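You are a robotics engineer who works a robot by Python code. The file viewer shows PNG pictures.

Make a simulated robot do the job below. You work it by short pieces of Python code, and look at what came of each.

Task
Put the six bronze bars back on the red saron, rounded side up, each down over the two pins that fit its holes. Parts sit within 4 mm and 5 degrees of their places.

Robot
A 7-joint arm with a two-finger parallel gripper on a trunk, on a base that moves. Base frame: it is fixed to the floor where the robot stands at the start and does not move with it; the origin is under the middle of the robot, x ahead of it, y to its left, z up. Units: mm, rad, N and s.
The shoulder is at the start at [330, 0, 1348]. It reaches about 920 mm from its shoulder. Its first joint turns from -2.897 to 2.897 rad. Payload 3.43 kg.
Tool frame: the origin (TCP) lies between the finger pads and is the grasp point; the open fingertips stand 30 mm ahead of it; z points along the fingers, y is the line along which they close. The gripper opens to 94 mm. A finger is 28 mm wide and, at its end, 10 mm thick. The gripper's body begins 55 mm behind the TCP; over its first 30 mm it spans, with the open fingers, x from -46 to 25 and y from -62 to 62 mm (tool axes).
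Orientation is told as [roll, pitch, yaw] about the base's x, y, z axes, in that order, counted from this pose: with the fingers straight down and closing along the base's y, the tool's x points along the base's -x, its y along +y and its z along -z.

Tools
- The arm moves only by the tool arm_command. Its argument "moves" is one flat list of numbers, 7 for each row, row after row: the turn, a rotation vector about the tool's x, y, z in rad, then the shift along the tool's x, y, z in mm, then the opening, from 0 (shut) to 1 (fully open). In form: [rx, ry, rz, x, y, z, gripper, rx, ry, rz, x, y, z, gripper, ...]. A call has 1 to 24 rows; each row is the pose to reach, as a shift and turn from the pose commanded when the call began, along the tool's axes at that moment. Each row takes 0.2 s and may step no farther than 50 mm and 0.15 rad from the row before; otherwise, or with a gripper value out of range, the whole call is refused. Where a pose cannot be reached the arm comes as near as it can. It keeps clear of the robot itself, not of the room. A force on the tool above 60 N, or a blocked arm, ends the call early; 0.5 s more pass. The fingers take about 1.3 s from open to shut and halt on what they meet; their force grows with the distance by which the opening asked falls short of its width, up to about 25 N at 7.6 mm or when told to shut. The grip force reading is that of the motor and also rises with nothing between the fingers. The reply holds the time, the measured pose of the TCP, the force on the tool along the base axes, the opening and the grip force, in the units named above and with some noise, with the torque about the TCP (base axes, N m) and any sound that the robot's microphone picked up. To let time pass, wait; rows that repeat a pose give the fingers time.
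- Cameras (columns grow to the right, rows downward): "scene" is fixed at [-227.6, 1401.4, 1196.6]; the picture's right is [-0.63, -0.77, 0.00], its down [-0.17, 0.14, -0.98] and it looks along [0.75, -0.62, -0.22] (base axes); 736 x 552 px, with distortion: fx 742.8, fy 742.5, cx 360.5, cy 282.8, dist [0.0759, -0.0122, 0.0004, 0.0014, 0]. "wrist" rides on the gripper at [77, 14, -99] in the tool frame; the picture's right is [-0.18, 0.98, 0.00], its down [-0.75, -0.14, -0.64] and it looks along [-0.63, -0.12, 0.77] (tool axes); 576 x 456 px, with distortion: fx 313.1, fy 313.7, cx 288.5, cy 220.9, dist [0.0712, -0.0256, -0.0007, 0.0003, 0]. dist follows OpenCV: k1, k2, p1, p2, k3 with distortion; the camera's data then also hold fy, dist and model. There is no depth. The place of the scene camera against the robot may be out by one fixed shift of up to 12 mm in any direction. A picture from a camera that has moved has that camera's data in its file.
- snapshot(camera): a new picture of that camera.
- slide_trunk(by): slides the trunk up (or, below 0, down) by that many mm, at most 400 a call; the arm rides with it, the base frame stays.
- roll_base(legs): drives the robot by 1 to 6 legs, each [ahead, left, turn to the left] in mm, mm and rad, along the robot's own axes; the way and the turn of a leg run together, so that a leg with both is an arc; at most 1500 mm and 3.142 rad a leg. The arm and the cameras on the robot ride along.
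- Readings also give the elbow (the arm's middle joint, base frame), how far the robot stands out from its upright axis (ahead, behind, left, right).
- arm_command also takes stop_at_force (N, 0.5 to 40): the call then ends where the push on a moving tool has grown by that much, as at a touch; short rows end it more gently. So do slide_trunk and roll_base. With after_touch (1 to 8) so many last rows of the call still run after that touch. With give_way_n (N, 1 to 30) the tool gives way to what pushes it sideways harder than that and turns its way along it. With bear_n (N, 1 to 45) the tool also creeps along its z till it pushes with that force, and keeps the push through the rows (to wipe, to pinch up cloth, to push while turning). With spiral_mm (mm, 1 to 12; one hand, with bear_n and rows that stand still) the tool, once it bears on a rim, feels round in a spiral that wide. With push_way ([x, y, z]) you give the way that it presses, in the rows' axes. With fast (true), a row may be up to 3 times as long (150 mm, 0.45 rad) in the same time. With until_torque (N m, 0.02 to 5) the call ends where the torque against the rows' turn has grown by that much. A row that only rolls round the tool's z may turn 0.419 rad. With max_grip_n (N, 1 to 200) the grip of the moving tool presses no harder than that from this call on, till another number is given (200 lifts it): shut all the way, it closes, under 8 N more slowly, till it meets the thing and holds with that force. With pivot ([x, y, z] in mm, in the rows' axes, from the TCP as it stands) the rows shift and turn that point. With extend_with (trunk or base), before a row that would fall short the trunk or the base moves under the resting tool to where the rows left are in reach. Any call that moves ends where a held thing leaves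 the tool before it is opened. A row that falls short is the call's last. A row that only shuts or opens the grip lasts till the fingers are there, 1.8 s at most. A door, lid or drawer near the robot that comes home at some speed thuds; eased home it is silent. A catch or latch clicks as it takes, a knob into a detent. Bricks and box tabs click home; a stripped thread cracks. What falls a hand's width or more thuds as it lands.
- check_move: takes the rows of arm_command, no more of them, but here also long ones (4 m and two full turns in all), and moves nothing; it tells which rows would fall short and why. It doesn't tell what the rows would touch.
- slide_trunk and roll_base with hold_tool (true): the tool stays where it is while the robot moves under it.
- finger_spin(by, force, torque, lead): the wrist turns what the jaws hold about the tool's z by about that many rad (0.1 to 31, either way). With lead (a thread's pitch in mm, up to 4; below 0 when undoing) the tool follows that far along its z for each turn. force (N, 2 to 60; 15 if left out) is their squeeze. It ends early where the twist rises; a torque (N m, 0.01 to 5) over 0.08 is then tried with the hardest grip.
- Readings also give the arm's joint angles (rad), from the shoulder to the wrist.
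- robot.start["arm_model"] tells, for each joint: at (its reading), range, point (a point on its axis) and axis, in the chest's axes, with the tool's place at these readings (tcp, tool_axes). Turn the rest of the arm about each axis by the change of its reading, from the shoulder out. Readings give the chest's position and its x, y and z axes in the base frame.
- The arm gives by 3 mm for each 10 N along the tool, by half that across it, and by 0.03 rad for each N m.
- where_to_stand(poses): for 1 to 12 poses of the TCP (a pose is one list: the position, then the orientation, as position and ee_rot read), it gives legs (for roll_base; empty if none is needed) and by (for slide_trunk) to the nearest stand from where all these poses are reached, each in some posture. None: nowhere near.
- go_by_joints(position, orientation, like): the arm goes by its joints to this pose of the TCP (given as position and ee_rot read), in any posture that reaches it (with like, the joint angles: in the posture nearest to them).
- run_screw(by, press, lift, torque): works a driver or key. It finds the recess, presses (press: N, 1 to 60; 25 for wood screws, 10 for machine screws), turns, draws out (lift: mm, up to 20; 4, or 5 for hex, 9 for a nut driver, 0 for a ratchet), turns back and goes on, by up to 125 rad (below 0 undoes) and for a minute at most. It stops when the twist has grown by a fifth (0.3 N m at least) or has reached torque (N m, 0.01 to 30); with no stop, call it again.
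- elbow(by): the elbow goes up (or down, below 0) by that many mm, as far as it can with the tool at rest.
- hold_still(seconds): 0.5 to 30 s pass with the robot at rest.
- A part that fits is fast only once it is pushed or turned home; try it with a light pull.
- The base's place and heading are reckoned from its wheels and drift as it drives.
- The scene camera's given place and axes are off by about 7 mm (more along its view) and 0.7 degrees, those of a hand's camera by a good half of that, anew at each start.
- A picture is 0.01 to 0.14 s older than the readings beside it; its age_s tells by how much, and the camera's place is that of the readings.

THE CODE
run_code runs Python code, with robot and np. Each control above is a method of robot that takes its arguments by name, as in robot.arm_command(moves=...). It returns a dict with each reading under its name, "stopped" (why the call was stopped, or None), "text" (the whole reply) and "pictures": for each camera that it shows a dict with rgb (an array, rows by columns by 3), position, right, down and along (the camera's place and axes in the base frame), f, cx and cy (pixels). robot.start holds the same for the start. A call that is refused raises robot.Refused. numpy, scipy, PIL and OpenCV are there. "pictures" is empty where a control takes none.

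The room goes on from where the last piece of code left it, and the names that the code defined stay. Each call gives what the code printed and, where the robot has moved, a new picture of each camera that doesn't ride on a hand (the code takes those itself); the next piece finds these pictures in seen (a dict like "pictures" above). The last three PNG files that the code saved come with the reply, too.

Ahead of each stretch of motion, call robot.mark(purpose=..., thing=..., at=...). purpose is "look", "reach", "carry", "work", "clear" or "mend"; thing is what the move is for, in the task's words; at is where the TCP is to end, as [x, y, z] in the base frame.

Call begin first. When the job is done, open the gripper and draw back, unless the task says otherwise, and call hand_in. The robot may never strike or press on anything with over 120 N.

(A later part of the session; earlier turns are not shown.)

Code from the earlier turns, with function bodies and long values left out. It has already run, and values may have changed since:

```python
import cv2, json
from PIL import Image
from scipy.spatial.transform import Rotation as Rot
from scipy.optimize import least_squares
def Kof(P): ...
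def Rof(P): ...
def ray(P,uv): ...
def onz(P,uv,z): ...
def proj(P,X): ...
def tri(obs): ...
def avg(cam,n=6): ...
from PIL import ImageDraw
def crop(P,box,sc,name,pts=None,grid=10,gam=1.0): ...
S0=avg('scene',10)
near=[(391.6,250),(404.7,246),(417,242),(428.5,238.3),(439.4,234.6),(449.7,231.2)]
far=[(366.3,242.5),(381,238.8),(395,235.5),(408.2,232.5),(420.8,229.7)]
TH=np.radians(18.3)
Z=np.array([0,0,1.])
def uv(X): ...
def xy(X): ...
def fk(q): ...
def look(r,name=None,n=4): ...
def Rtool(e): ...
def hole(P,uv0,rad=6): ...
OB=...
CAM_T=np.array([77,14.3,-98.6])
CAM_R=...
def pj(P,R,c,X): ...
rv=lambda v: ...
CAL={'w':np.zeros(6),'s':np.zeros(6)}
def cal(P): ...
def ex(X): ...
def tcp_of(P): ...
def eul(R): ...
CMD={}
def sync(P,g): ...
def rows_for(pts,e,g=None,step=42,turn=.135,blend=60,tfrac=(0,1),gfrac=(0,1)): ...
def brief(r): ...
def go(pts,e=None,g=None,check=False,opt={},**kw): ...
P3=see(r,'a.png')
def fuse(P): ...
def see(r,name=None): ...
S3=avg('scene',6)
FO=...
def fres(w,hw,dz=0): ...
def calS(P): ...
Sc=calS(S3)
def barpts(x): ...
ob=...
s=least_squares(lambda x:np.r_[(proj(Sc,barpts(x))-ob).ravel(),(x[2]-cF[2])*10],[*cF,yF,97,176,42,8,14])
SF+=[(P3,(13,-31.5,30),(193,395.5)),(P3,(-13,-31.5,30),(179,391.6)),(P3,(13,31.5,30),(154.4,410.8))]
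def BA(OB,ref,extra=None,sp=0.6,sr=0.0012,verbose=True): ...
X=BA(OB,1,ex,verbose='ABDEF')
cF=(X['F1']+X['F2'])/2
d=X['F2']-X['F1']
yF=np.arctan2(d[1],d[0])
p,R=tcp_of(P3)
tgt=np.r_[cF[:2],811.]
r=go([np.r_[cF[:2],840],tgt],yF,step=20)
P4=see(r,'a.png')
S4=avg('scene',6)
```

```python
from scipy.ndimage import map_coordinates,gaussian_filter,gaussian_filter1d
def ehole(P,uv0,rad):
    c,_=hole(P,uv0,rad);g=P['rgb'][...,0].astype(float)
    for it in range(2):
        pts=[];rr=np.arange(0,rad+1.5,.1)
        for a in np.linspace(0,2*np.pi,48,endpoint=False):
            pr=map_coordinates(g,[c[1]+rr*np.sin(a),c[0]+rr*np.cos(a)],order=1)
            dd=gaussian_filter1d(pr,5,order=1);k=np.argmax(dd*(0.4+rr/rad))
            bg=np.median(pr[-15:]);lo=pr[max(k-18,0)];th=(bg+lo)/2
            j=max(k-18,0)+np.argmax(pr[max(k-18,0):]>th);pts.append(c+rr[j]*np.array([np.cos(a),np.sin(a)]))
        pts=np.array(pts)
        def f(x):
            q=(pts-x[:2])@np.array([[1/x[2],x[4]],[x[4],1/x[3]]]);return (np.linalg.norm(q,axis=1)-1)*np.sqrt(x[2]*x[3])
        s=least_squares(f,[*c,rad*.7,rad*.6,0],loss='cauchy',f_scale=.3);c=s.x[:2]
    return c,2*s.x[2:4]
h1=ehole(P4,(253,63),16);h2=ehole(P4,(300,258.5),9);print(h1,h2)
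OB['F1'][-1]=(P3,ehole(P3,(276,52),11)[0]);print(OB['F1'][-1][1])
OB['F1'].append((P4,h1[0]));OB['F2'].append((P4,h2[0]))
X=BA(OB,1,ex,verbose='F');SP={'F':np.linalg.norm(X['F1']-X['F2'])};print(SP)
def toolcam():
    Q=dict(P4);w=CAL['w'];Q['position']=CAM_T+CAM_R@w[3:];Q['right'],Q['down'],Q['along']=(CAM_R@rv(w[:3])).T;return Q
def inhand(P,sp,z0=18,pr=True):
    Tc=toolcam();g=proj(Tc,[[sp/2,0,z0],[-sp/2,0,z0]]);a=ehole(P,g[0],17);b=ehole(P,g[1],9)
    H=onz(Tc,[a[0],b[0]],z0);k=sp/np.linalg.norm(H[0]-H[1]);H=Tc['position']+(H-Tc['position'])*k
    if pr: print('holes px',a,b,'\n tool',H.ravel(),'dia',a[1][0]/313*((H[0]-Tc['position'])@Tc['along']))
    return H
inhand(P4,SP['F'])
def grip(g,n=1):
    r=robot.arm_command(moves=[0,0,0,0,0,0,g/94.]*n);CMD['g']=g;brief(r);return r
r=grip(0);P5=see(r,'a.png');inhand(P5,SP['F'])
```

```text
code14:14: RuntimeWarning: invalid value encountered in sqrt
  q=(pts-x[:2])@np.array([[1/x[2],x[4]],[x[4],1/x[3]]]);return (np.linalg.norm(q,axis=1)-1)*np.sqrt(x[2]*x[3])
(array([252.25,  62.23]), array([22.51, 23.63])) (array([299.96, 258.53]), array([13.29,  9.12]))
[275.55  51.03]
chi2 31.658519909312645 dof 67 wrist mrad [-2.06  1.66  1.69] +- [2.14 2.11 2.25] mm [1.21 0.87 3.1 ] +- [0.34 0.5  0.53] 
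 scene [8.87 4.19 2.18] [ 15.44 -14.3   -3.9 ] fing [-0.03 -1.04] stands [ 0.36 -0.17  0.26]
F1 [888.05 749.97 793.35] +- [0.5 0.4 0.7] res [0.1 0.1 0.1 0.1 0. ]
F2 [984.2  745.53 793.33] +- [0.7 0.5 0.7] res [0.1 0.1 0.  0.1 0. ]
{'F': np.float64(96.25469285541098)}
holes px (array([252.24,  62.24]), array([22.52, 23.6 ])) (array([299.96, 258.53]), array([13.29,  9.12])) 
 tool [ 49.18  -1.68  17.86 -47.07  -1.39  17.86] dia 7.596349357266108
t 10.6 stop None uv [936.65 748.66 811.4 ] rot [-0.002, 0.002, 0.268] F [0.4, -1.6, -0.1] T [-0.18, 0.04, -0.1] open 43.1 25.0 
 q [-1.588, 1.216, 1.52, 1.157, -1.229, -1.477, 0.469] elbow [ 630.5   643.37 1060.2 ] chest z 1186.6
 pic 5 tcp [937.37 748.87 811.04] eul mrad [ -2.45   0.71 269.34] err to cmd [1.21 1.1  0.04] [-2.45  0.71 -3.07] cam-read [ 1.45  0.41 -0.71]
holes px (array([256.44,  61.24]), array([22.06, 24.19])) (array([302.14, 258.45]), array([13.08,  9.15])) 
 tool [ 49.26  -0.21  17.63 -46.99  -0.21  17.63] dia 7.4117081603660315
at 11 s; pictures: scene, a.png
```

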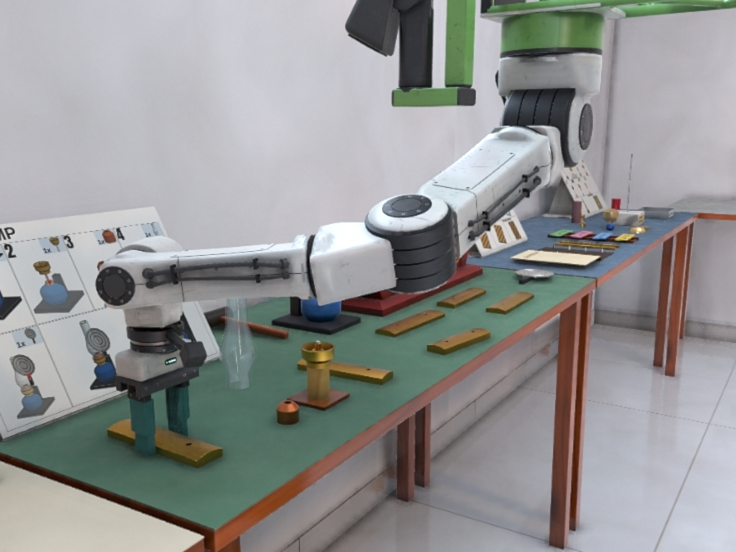

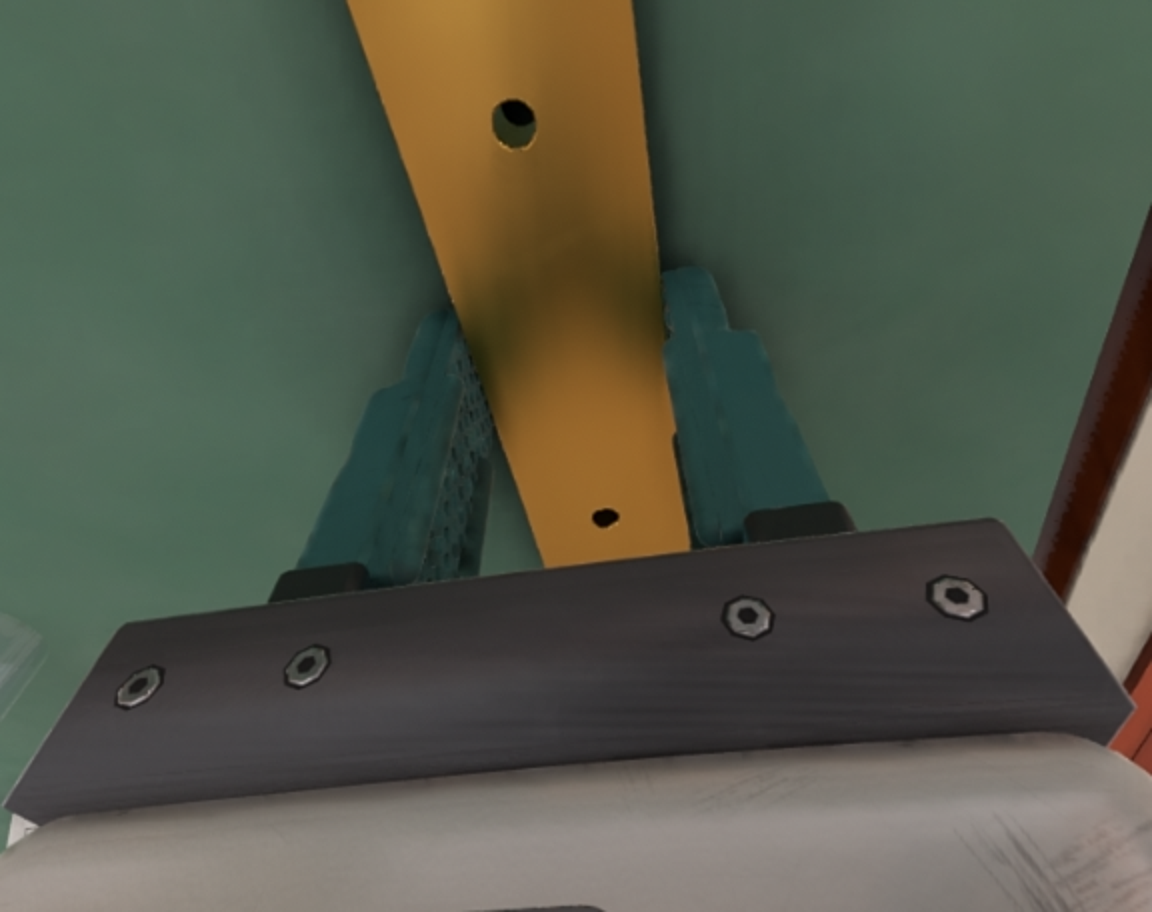

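```python
Sc=calS(S0)
for z in (885,890,895,900):
    n=uv(onz(Sc,near,z));f_=uv(onz(Sc,far,z));print(z,n[:,:2].round().tolist(),f_[:,:2].round().tolist(),np.linalg.norm(n[1:]-f_,axis=1))
print('holes',uv(onz(Sc,[(452.7,297.8),(470,289.3),(502.3,303.3),(518.5,294)],792)))
print('base',uv(onz(Sc,[(382,316),(482,273.5),(341,310.5)],779.5)),'edge',uv(onz(Sc,[(214.5,531),(595,280)],779.5)))
c=onz(Sc,[(239,385)],779.5)[0];print('chimney',uv(c),proj(Sc,[c+Z*h for h in(140,160,180)]))
robot.mark(purpose='carry',thing='bronze bar at the far left',at=[float(x) for x in xy([1130,-270,905])])
r=go([CMD['p']+Z*90,xy([925,690,1030])],TH-0.005)
P6=see(r,'a.png');inhand(P6,SP['F']);print(uv(r['chest position']))
```

```text
885 [[1126.0, -186.0], [1128.0, -256.0], [1131.0, -329.0], [1134.0, -401.0], [1139.0, -477.0], [1143.0, -552.0]] [[1240.0, -253.0], [1240.0, -327.0], [1237.0, -399.0], [1233.0, -468.0], [1228.0, -537.0]] [112.56 108.28 102.31  94.08  86.53]
890 [[1112.0, -160.0], [1113.0, -229.0], [1117.0, -301.0], [1120.0, -372.0], [1124.0, -447.0], [1128.0, -521.0]] [[1224.0, -226.0], [1223.0, -299.0], [1220.0, -370.0], [1216.0, -438.0], [1212.0, -505.0]] [110.73 106.52 100.64  92.55  85.13]
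895 [[1097.0, -135.0], [1099.0, -202.0], [1102.0, -273.0], [1105.0, -343.0], [1110.0, -417.0], [1114.0, -489.0]] [[1208.0, -199.0], [1207.0, -271.0], [1204.0, -341.0], [1200.0, -408.0], [1196.0, -474.0]] [108.91 104.76  98.98  91.02  83.72]
900 [[1083.0, -109.0], [1084.0, -176.0], [1088.0, -246.0], [1090.0, -314.0], [1095.0, -387.0], [1099.0, -458.0]] [[1191.0, -173.0], [1191.0, -244.0], [1188.0, -312.0], [1184.0, -378.0], [1180.0, -443.0]] [107.08 103.    97.32  89.49  82.31]
holes [[ 946.66 -159.24  792.  ]
 [ 949.31 -263.5   792.  ]
 [ 829.21 -169.19  792.  ]
 [ 831.32 -277.04  792.  ]]
base [[1026.14   30.15  779.5 ]
 [1025.   -517.02  779.5 ]
 [1128.81   36.89  779.5 ]] edge [[ 734.25  868.86  779.5 ]
 [ 737.74 -592.19  779.5 ]]
chimney [1001.82  525.37  779.5 ] [[235.96 300.23]
 [235.5  287.78]
 [235.03 275.25]]
t 12.8 stop None uv [ 926.54  690.07 1030.8 ] rot [0.002, 0.0, 0.309] F [0.6, -0.2, -8.8] T [-0.01, 0.01, 0.04] open 43.1 24.7 
 q [-1.655, 1.525, 1.375, 1.501, -1.508, -1.763, 0.168] elbow [ 602.65  665.21 1176.2 ] chest z 1184.5
 pic 6 tcp [ 927.13  690.87 1031.12] eul mrad [  1.79  -0.43 309.74] err to cmd [2.13 0.87 1.12] [ 1.79 -0.43 -4.65] cam-read [1.18 1.59 0.64]
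holes px (array([256.55,  61.07]), array([22.81, 24.5 ])) (array([302.28, 258.56]), array([13.35,  9.41])) 
 tool [ 49.34  -0.14  17.47 -46.91  -0.13  17.47] dia 7.653529944270604
[ 593.97  294.7  1184.5 ]
at 13 s; pictures: scene, a.png
```

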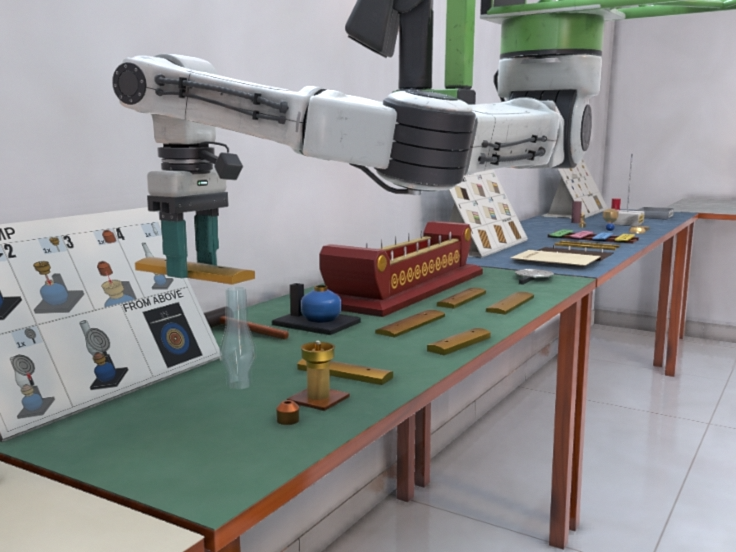

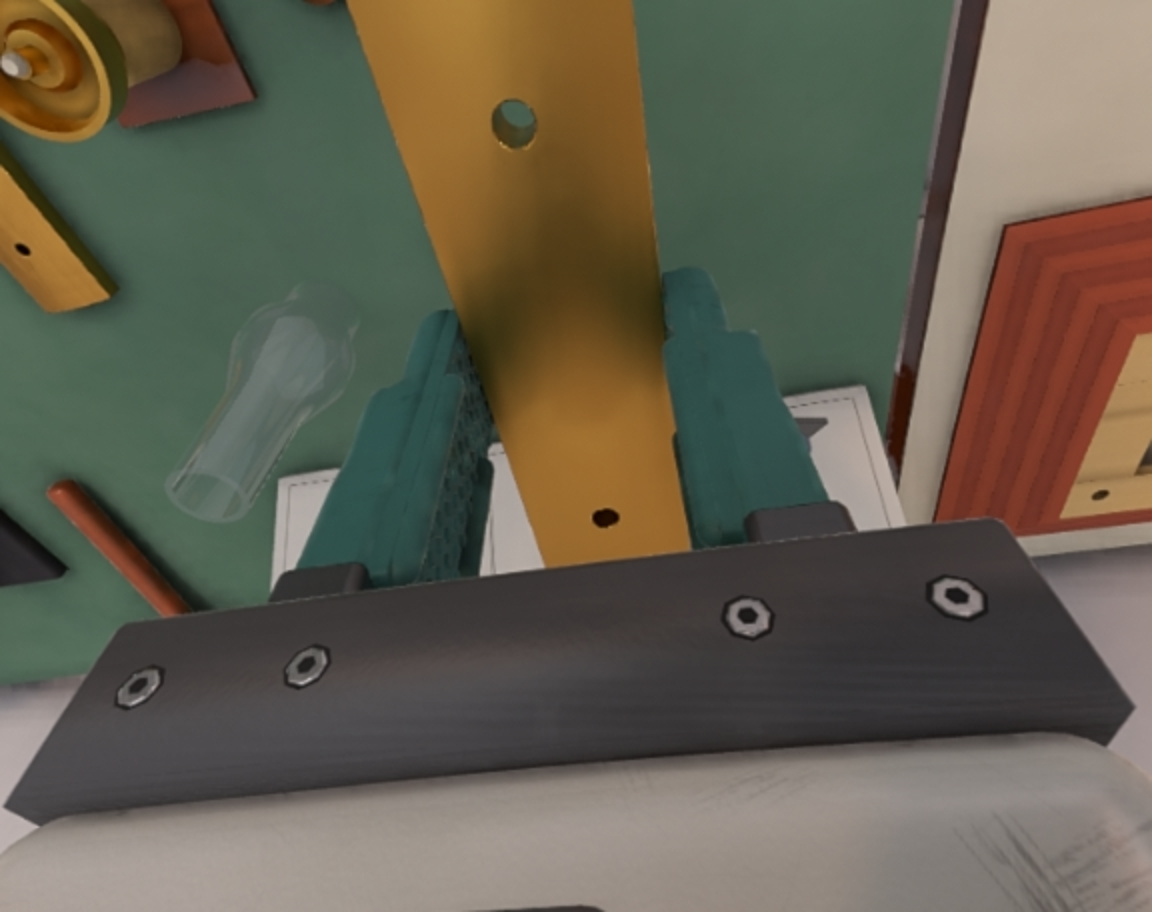

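```python
OB['E2'].append((P6,hole(P6,(11,124),6)[0]));OB['wick'].append((P6,(7,32),.8));OB['pl3'].append((P6,(126.5,50),.7))
r0=r;r=robot.roll_base(legs=[[0,-405,0]]);brief(r);print(r['robot x, y, heading'],r0['robot x, y, heading'])
STAND=2
a0,a1=r0['robot x, y, heading'],r['robot x, y, heading'];Q=rv([0,0,a1[2]-a0[2]])
CMD['p']=Q@(CMD['p']-[a0[0],a0[1],0])+[a1[0],a1[1],0];CMD['R']=Q@CMD['R']
P7=see(r,'a.png')
if r['stopped'] is None:
    go([xy([1000,60,1040]),xy([1123,-277,960])],TH,check=True)
    r=go([xy([1000,60,1040])],TH)
    P8=see(r,'b.png')
```

```text
t 15.9 stop None uv [ 925.89  291.62 1030.  ] rot [0.004, 0.001, 0.313] F [-0.4, -0.2, -9.0] T [0.0, 0.02, 0.04] open 43.1 25.4 
 q [-1.639, 1.45, 1.288, 1.506, -1.422, -1.843, 0.175] elbow [ 605.71  264.28 1150.1 ] chest z 1188.1
[284.5, -21.7, 0.315] [156.3, 362.9, 0.312]
 pic 7 tcp [ 925.03  291.71 1030.43] eul mrad [  3.94  -0.89 313.4 ] err to cmd [0.26 5.13 0.43] [ 3.94 -0.89 -4.  ] cam-read [-1.74  0.17  0.86]
17 every row is in reach
t 18.5 stop None uv [ 999.04   64.05 1041.1 ] rot [0.004, 0.001, 0.313] F [-0.6, 0.1, -7.6] T [0.0, -0.02, 0.01] open 43.1 24.7 
 q [-1.276, 1.415, 1.262, 1.805, -1.482, -1.908, -0.485] elbow [ 737.33  235.81 1140.  ] chest z 1187.8
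 pic 8 tcp [ 999.46   64.12 1040.75] eul mrad [  2.79  -0.25 312.95] err to cmd [-0.54  4.12  0.75] [ 2.79 -0.25 -6.44] cam-read [ 0.84  0.13 -0.71]
at 19 s; pictures: scene, a.png, b.png
```

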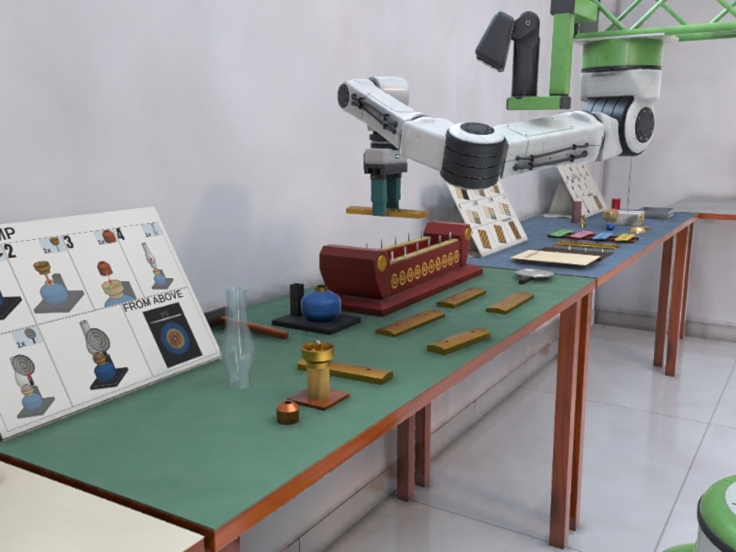

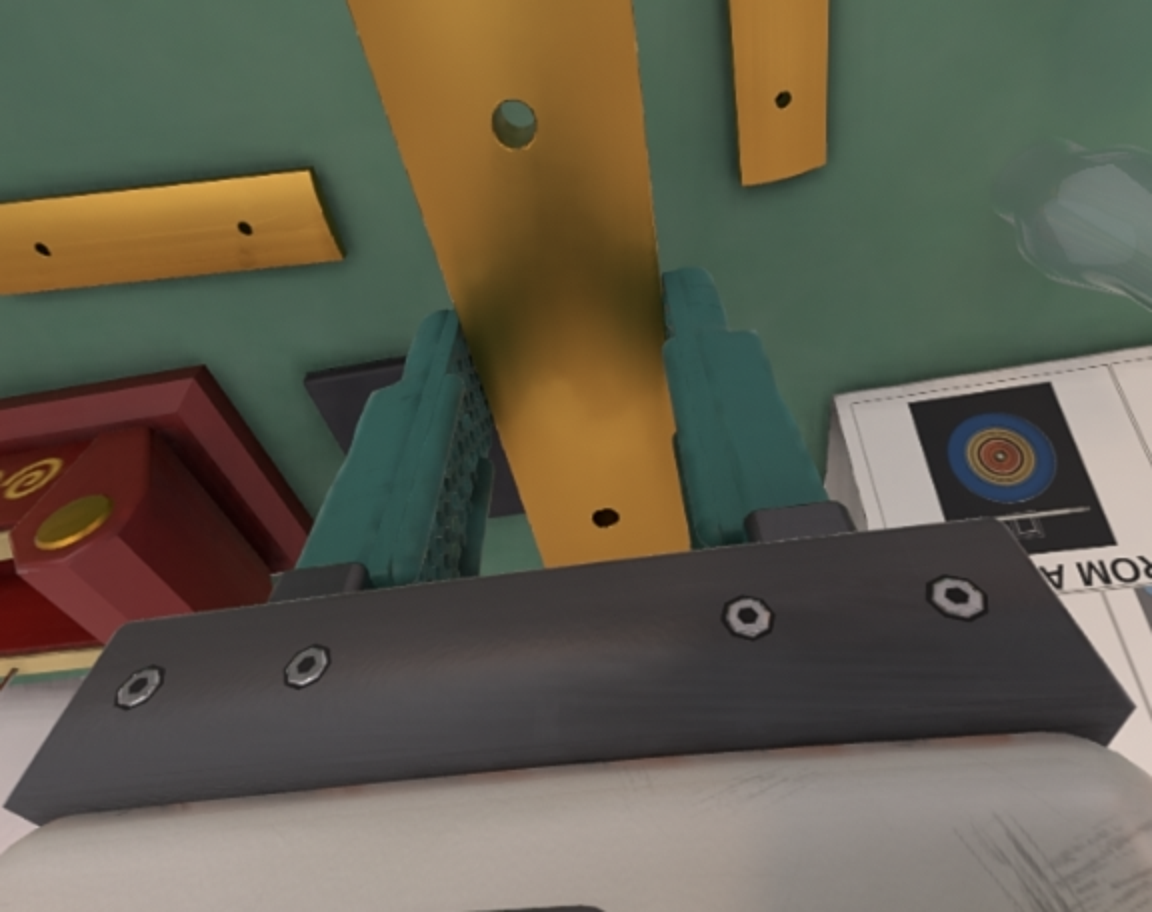

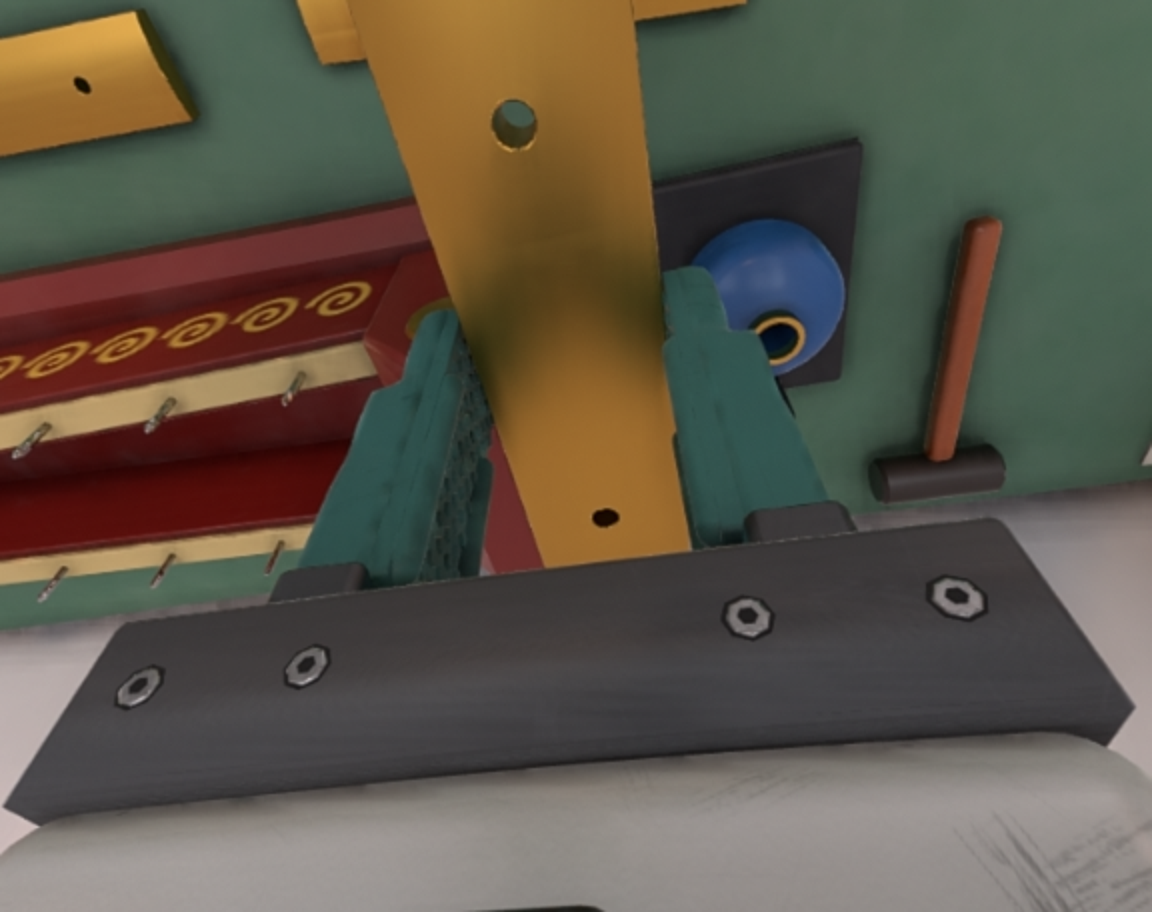

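```python
crop(P8,(0,170,170,315),8,'a.png')
Sc=calS(S0)
for a,b in[(near[0],(142.5,202)),(near[1],(73.5,215.5)),(near[2],(7.5,228)),(far[0],(75.5,292.5)),(far[1],(20,300))]:
    Xx,res=tri([(Sc,a),(cal(P8),b)]);print(uv(Xx),res)
```

```text
[1068.18  -82.52  905.37] [array([-0.28, -0.07]), array([-0.58, -0.56])]
[1071.54 -151.78  904.52] [array([-0.16, -0.02]), array([-0.39, -0.27])]
[1073.9  -219.59  904.66] [array([ 0.01, -0.  ]), array([0.02, 0.01])]
[1217.93 -246.18  882.47] [array([6.04, 2.02]), array([9.9 , 8.91])]
[1211.8  -313.04  886.04] [array([6.32, 1.13]), array([12.65,  7.81])]
at 19 s; pictures: a.png
```

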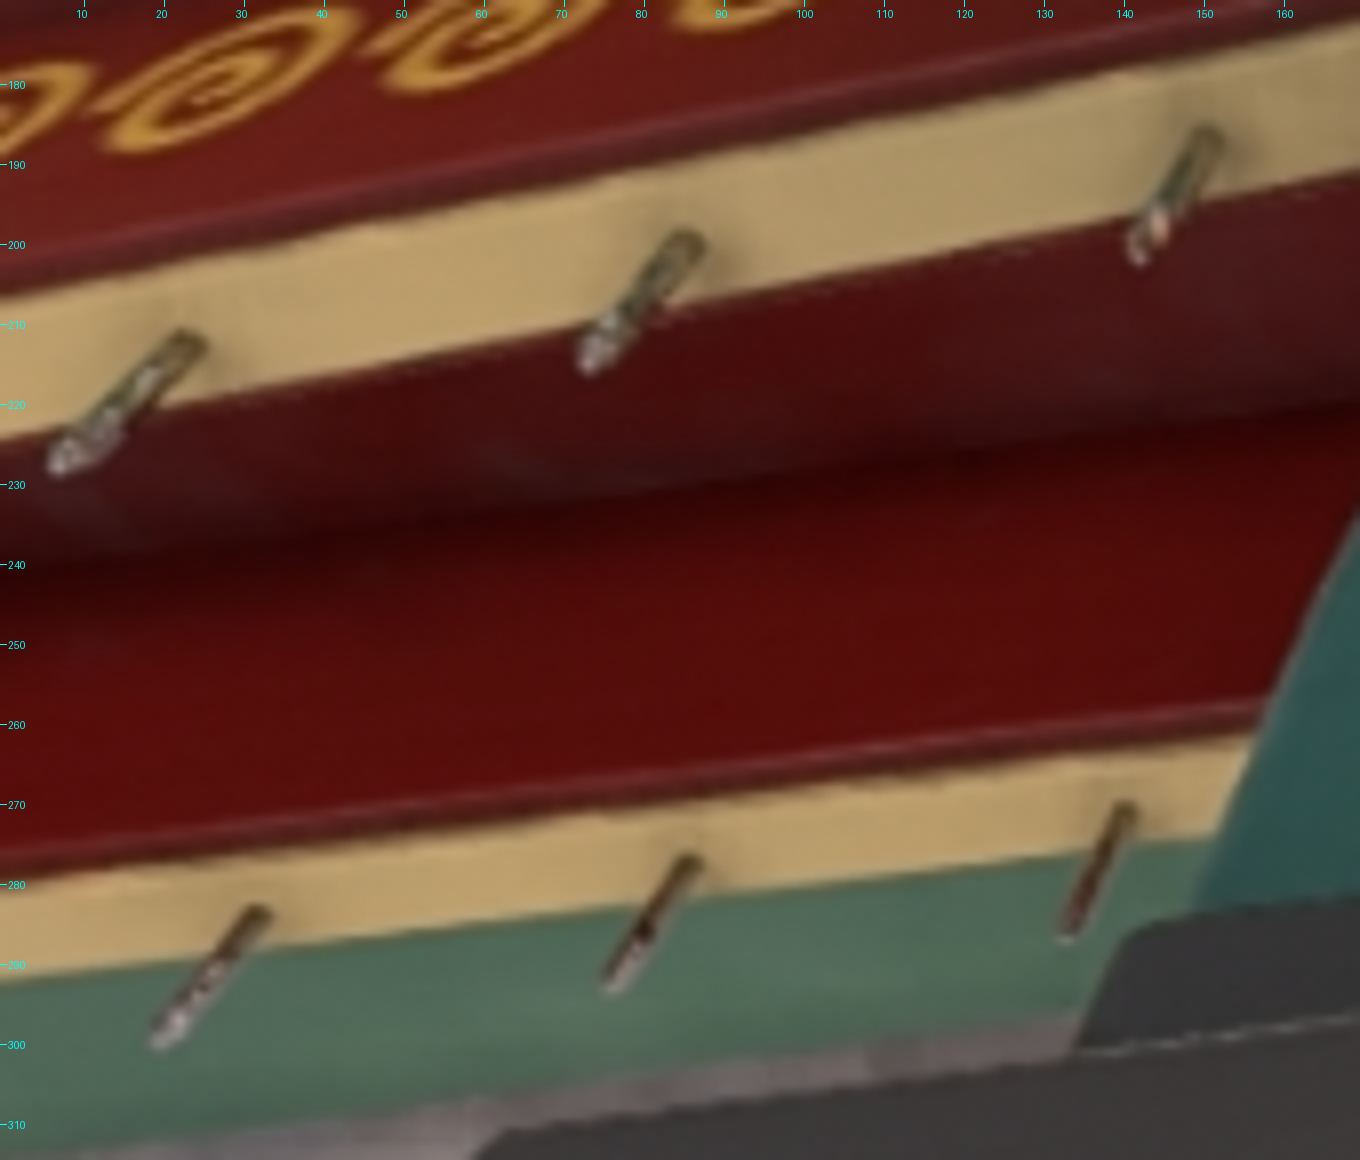

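```python
print(uv(onz(cal(P8),[(133,286.5),(75.8,293),(19.7,300)],905)))
def resync(P,k=1.):
    p,R=tcp_of(P);CMD['p']=CMD['p']+k*(p-CMD['p']);CMD['R']=CMD['R']@rv(k*Rot.from_matrix(CMD['R'].T@R).as_rotvec())
resync(P8,.8)
r=go([xy([1052,-100,1012])],TH);P9=see(r,'a.png')
r=go([xy([1090,-205,985])],TH);P10=see(r,'b.png')
```

```text
[[1178.24 -150.49  905.  ]
 [1175.39 -218.48  905.  ]
 [1173.63 -287.04  905.  ]]
t 20.4 stop None uv [1052.17 -101.09 1011.3 ] rot [0.005, 0.003, 0.323] F [0.0, -0.3, -8.4] T [-0.01, -0.01, -0.05] open 43.1 24.7 
 q [-0.887, 1.44, 1.365, 1.747, -1.473, -1.799, -0.841] elbow [ 857.18  156.78 1144.6 ] chest z 1186.6
 pic 9 tcp [1051.88 -101.16 1010.91] eul mrad [  5.18   0.89 323.44] err to cmd [-0.12 -1.16 -1.09] [5.18 0.89 4.05] cam-read [-0.58 -0.14 -0.78]
t 21.6 stop None uv [1090.08 -204.94  984.  ] rot [0.003, 0.001, 0.323] F [0.2, 0.2, -8.4] T [0.01, -0.01, 0.0] open 43.1 25.0 
 q [-0.613, 1.471, 1.452, 1.56, -1.466, -1.691, -0.942] elbow [ 920.21   73.48 1153.3 ] chest z 1186.8
 pic 10 tcp [1090.77 -204.55  983.64] eul mrad [  3.67  -0.41 323.84] err to cmd [ 0.77  0.45 -1.36] [ 3.67 -0.41  4.45] cam-read [ 1.39  0.78 -0.72]
at 22 s; pictures: scene, a.png, b.png
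```

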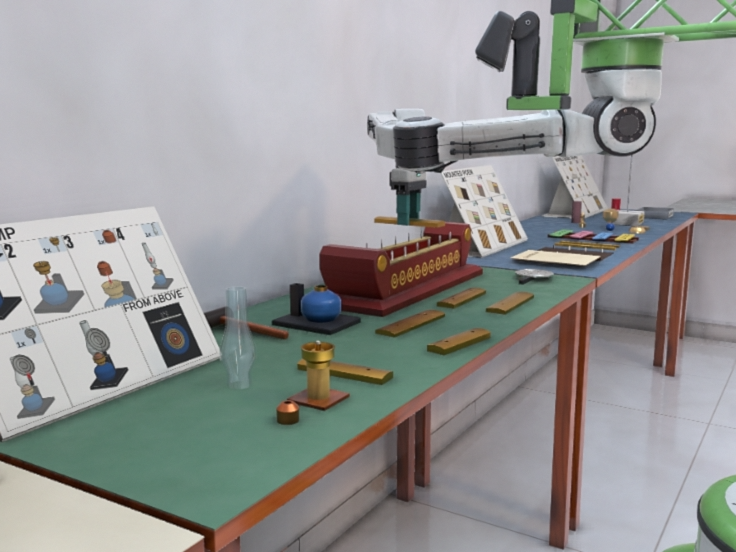

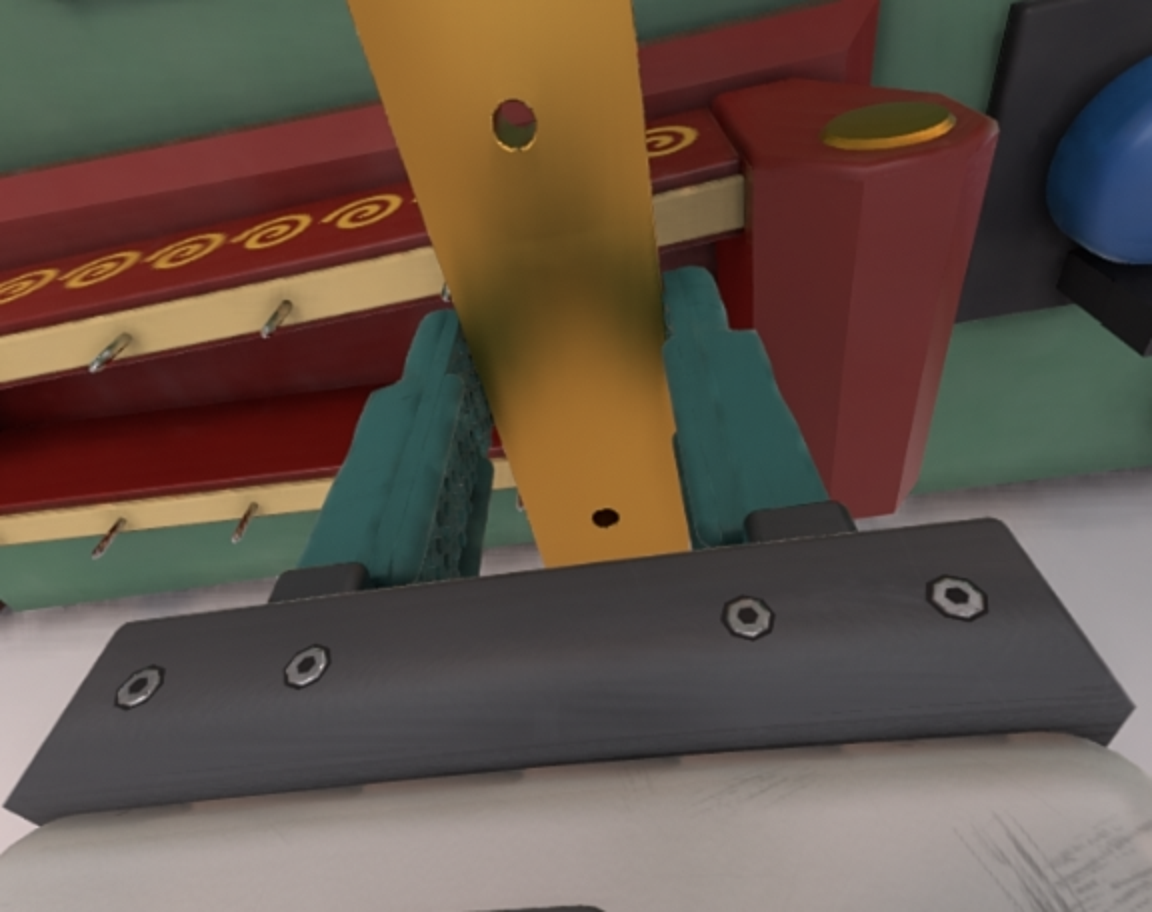

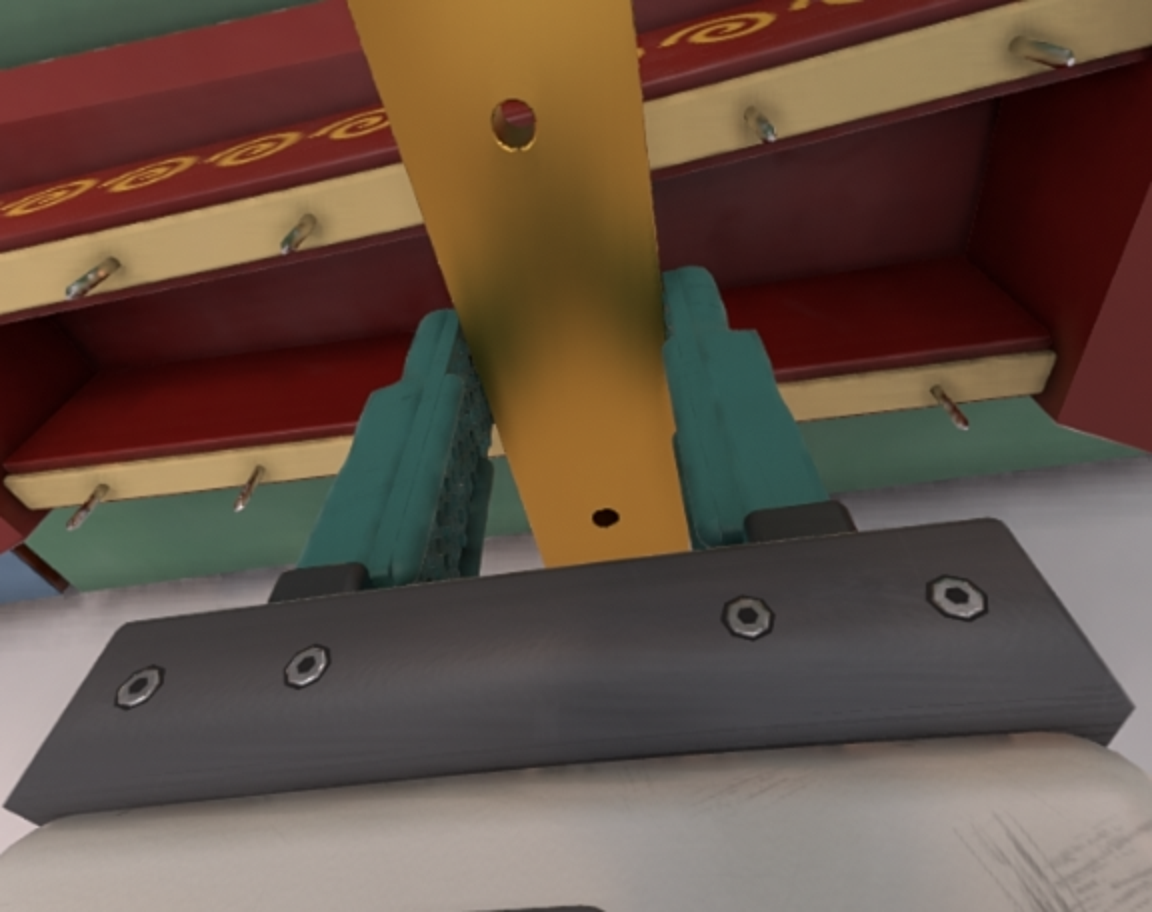

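```python
# saron model: u,v centre, yaw rel, pitch, s1, ds, ztip, height
SM=np.array([1124.5,-253,0,68,111.5,5,905,22.])
def pin(m,i,side,top=1):
    a=TH+m[2];u_=np.array([np.cos(a),np.sin(a),0]);v_=np.array([-u_[1],u_[0],0])
    return xy([m[0],m[1],m[6]-(1-top)*m[7]])+v_*(3.5-i)*m[3]+u_*side*(m[4]-(i-1)*m[5])/2
def sheet(items,name,cols=4,hw=22,sc=8,m=None,cams=None,marks=False):
    m=SM if m is None else m
    ims=[]
    for P,i,s in items:
        C=cams[P['id']] if cams and P['id'] in cams else cal(P)
        q=proj(C,[pin(m,i,s,1),pin(m,i,s,0)]);c=q.mean(0).round().astype(int)
        im=crop(P,(c[0]-hw,c[1]-hw,c[0]+hw,c[1]+hw),sc,'/tmp/t.bmp',pts=q if marks else None,grid=5,gam=.8)
        ImageDraw.Draw(im).text((2*hw*sc-90,2*hw*sc-14),f"P{P['id']} {'nf'[s>0]}{i}",fill='white');ims.append(im)
    n=2*hw*sc;out=Image.new('RGB',(cols*(n+4),-(-len(ims)//cols)*(n+4)))
    for k,im in enumerate(ims): out.paste(im,(k%cols*(n+4),k//cols*(n+4)))
    out.save(name)
sheet([(P9,3,-1),(P9,4,-1),(P9,4,1),(P9,5,1),(P10,1,-1),(P10,2,-1),(P10,4,-1),(P10,5,-1),(P10,1,1),(P10,5,1),(P10,6,1)],'a.png')
for P,i,s in [(P9,3,-1),(P9,4,-1),(P9,4,1),(P9,5,1),(P10,1,-1),(P10,2,-1),(P10,4,-1),(P10,5,-1),(P10,1,1),(P10,5,1),(P10,6,1)]:
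    q=proj(cal(P),[pin(SM,i,s,1),pin(SM,i,s,0)]);print(P['id'],i,s,q.ravel(),'origin',q.mean(0).round()-22)
```

```text
9 3 -1 [131.35 167.34 141.96 152.86] origin [115. 138.]
9 4 -1 [ 45.69 184.27  61.97 169.02] origin [ 32. 155.]
9 4 1 [115.81 269.38 125.19 252.54] origin [ 98. 239.]
9 5 1 [ 46.08 277.31  59.22 260.15] origin [ 31. 247.]
10 1 -1 [527.77  34.19 503.7   25.99] origin [494.   8.]
10 2 -1 [380.51  71.14 371.82  59.97] origin [354.  44.]
10 4 -1 [139.59 126.61 151.97 111.98] origin [124.  97.]
10 5 -1 [ 32.3  149.11  53.35 133.16] origin [ 21. 119.]
10 1 1 [478.28 214.22 464.55 196.08] origin [449. 183.]
10 5 1 [115.97 254.74 127.09 235.66] origin [100. 223.]
10 6 1 [ 32.29 264.27  48.74 244.72] origin [ 19. 232.]
at 22 s; pictures: a.png
```

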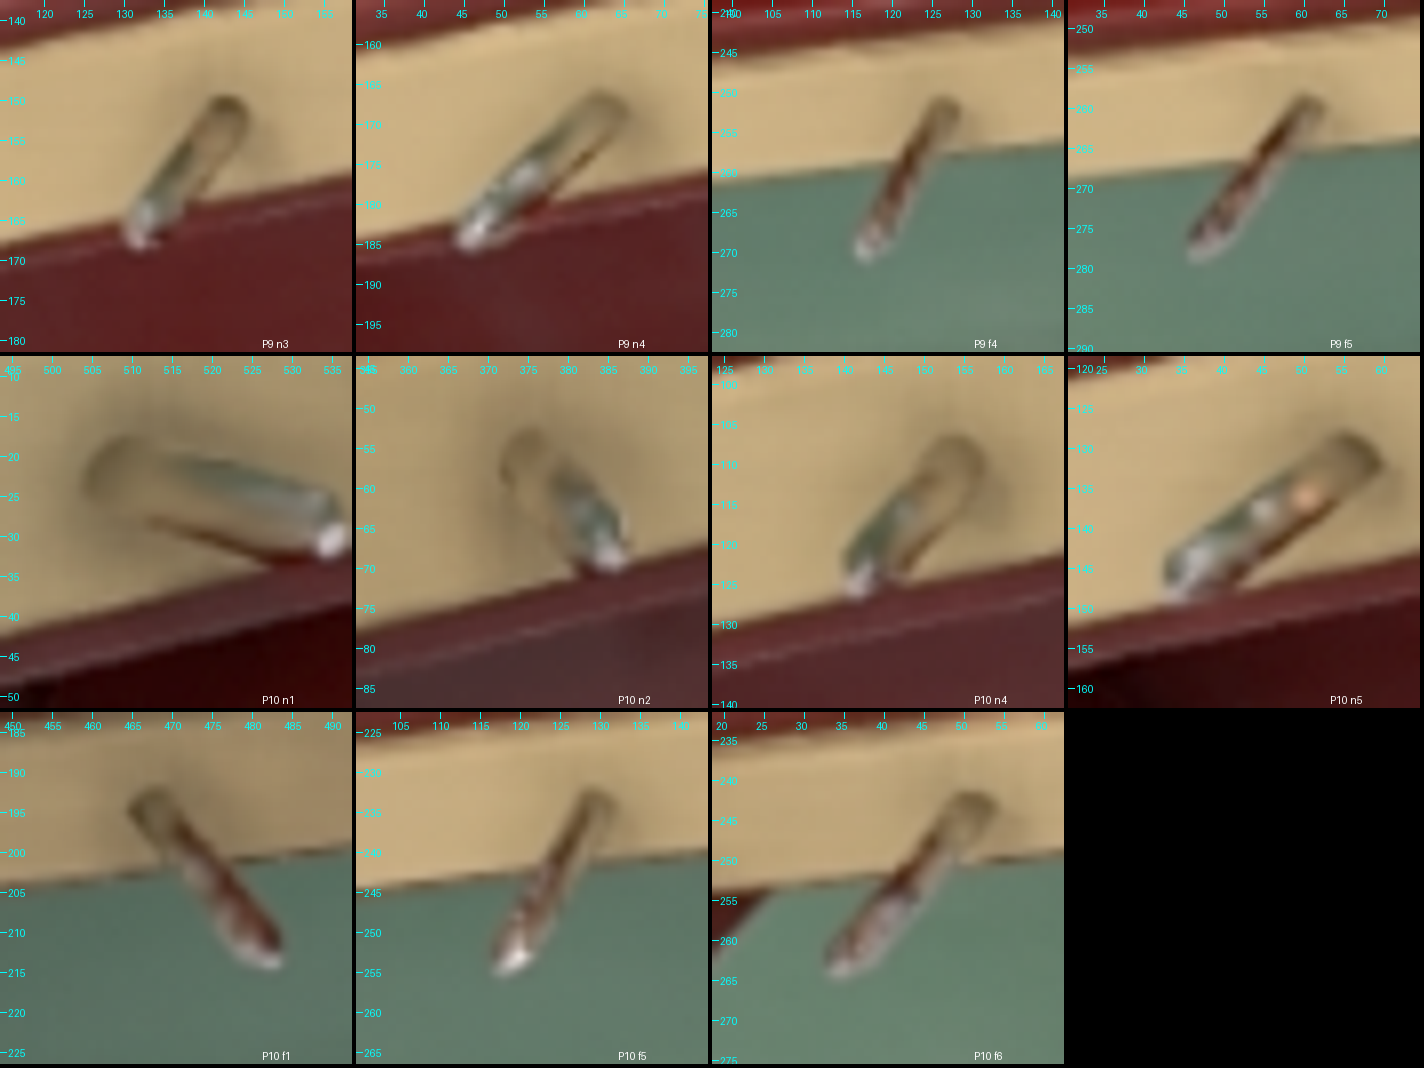

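```python
PO=[] # (P,i,side,top,uv,sigma)
def clicks(items,cl,cols=4,hw=22,sc=8,m=None,cams=None):
    m=SM if m is None else m
    for k,((P,i,s),(t,b)) in enumerate(zip(items,cl)):
        C=cams[P['id']] if cams and P['id'] in cams else cal(P)
        o=proj(C,[pin(m,i,s,1),pin(m,i,s,0)]).mean(0).round()-hw;n=2*hw*sc+4
        for top,c in((1,t),(0,b)):
            if c is not None: PO.append((P,i,s,top,o+(np.array(c)-[k%cols*n,k//cols*n])/sc-.5,.35 if top else .5))
it=[(P9,3,-1),(P9,4,-1),(P9,4,1),(P9,5,1),(P10,1,-1),(P10,2,-1),(P10,4,-1),(P10,5,-1),(P10,1,1),(P10,5,1),(P10,6,1)]
clicks(it,[((140,241),(227,117)),((470,238),(603,114)),((866,252),(944,112)),((1199,252),(1307,109)),((331,541),(122,472)),((613,557),(529,458)),((858,586),(953,464)),((1180,592),(1350,460)),((270,959),(152,809)),((507,967),(597,806)),((839,970),(973,809))])
for i,s,t,b in[(1,-1,(1139,255),(1206,141)),(2,-1,(589,366),(686,246)),(3,-1,(59,466),(187,346)),(2,1,(1066,937),(1125,812)),(3,1,(611,988),(689,866)),(4,1,(161,1042),(257,916))]:
    for top,c in((1,t),(0,b)): PO.append((P8,i,s,top,np.array(c)/8-.5+[0,170],.35 if top else .5))
W_PRI=CAL['w'].copy()
def fitS(free=0.0,pr=True):
    global SM
    pics={o[0]['id']:o[0] for o in PO};ids=sorted(pics);RR={i:Rof(P) for i,P in pics.items()};n1=11+6*len(ids)
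    def pose(x,i):
        R=RR[i];c=pics[i]['position']+R@W_PRI[3:];R=R@rv(W_PRI[:3]+x[8:11]*.0022);k=11+6*ids.index(i)
        return rv(x[k:k+3]*.0012)@R,c+x[k+3:k+6]*.6
    def f(x):
        ps={i:pose(x,i) for i in ids};D=x[n1:].reshape(6,2,2)*free
        return np.concatenate([x[8:]]+[(pj(P,*ps[P['id']],pin(x[:8],i,s,t)+np.r_[D[i-1,int(s>0)],0])[0]-q)/sg for P,i,s,t,q,sg in PO])
    s=least_squares(f,np.r_[SM,np.zeros(3+6*len(ids)+24)],loss='soft_l1',f_scale=2,x_scale='jac');x=s.x;sd=np.sqrt(np.diag(np.linalg.inv(s.jac.T@s.jac)))
    print('chi2',2*s.cost,len(s.fun)-len(x),'model',x[:8],'yaw mrad',x[2]*1000,'+-',sd[:8],'cal',x[8:11]*2.2,'+-',sd[8:11]*2.2)
    for i in ids:
        Q=dict(pics[i]);R,c=pose(x,i);Q['position']=c;Q['right'],Q['down'],Q['along']=R.T;CAMS[i]=Q
        if pr: print(i,x[11+6*ids.index(i):][:6]*[1.2,1.2,1.2,.6,.6,.6])
    if free: print((x[n1:]*free).reshape(6,4))
    else: SM=x[:8];CAL['w']=np.r_[W_PRI[:3]+x[8:11]*.0022,W_PRI[3:]]
CAMS={};fitS(1.);fitS()
```

```text
chi2 13.81035599628356 60 model [1123.57 -250.22    0.     67.52  111.53    5.12  907.14   22.68] yaw mrad 0.9606087543542151 +- [0.95 1.02 0.   0.36 1.19 0.41 0.84 0.19] cal [-1.49  0.88  0.44] +- [1.94 1.7  1.81]
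8 [-0.04 -0.27 -0.01  0.11  0.03 -0.  ]
9 [ 0.16  0.41  0.24 -0.2   0.03 -0.21]
10 [ 0.21 -0.52 -0.16  0.09 -0.07  0.21]
[[ 0.03  0.17 -0.11 -0.09]
 [ 0.06  0.01  0.17  0.11]
 [ 0.05 -0.25 -0.03  0.28]
 [ 0.06 -0.42  0.07  0.04]
 [-0.04 -0.01 -0.06  0.05]
 [-0.    0.   -0.19  0.11]]
chi2 19.807538333142375 60 model [1124.2  -250.85    0.     67.76  111.76    5.07  907.18   22.72] yaw mrad 1.532328789375638 +- [0.78 0.81 0.   0.25 0.46 0.08 0.83 0.18] cal [-3.23  0.38  0.04] +- [1.53 1.5  1.68]
8 [ 0.12 -0.07  0.07  0.07  0.04 -0.2 ]
9 [ 0.17  0.18  0.02 -0.17  0.11 -0.26]
10 [-0.08 -0.93 -0.03  0.1  -0.15  0.49]
at 22 s; pictures: none, as the robot has not moved
```

```python
def slot_target(i,H,th):
    c=(pin(SM,i,-1,0)+pin(SM,i,1,0))/2;d=H[1]-H[0];yaw=TH+SM[2]-np.arctan2(d[1],-d[0])
    R=Rtool([0,0,yaw]);return c-R@(H.mean(0)+[0,0,th]),yaw
THK={'F':13.9}
H=inhand(P10,SP['F']);seat,yaw=slot_target(4,H,THK['F']);print(uv(seat),yaw)
resync(P10,.7)
robot.mark(purpose='carry',thing='bronze bar to the fourth pair of pins',at=[float(x) for x in seat])
r=go([seat+Z*45,seat+Z*28],yaw,step=28,blend=30);P11=see(r,'a.png');H=inhand(P11,SP['F'])
def vis(P,C=None):
    C=C or cal(P);out=[]
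    poly=np.array([(168,-5),(222,152),(205,155),(180,195),(145,285),(0,310),(0,460),(580,460),(580,255),(420,250),(382,162),(358,130),(335,130),(322,-5)],np.float32)
    for i in range(1,7):
        for s in(-1,1):
            q=proj(C,[pin(SM,i,s,1),pin(SM,i,s,0)]);dd=pin(SM,i,s,1)-C['position']
            if dd@C['along']/np.linalg.norm(dd)>.6 and any(2<u<573 and 2<v<453 and cv2.pointPolygonTest(poly,(float(u),float(v)),False)<0 for u,v in q): out.append((P,i,s))
    return out
it=vis(P11);sheet(it,'b.png',hw=26,sc=7,marks=True)
```

```text
holes px (array([256.38,  60.73]), array([22.89, 24.38])) (array([302.21, 258.47]), array([13.31,  9.18])) 
 tool [ 49.17  -0.14  16.96 -47.09  -0.15  16.96] dia 7.644280625487935
[1125.3  -284.59  915.32] 0.3210636007555587
t 23.3 stop None uv [1124.93 -285.25  943.9 ] rot [0.0, 0.0, 0.324] F [-0.6, 0.0, -8.4] T [0.01, -0.05, -0.06] open 43.1 24.8 
 q [-0.382, 1.429, 1.48, 1.321, -1.412, -1.621, -0.935] elbow [ 948.92   -4.06 1139.4 ] chest z 1186.4
 pic 11 tcp [1124.78 -284.93  944.2 ] eul mrad [ -0.97  -1.13 323.68] err to cmd [-0.52 -0.35  0.88] [-0.97 -1.13  2.62] cam-read [-0.29  0.62  0.6 ]
holes px (array([256.44,  60.97]), array([22.16, 24.07])) (array([302.25, 258.46]), array([13.34,  9.14])) 
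 tool [ 49.08  -0.15  17.04 -47.17  -0.14  17.04] dia 7.409073154048907
at 23 s; pictures: scene, a.png, b.png
```

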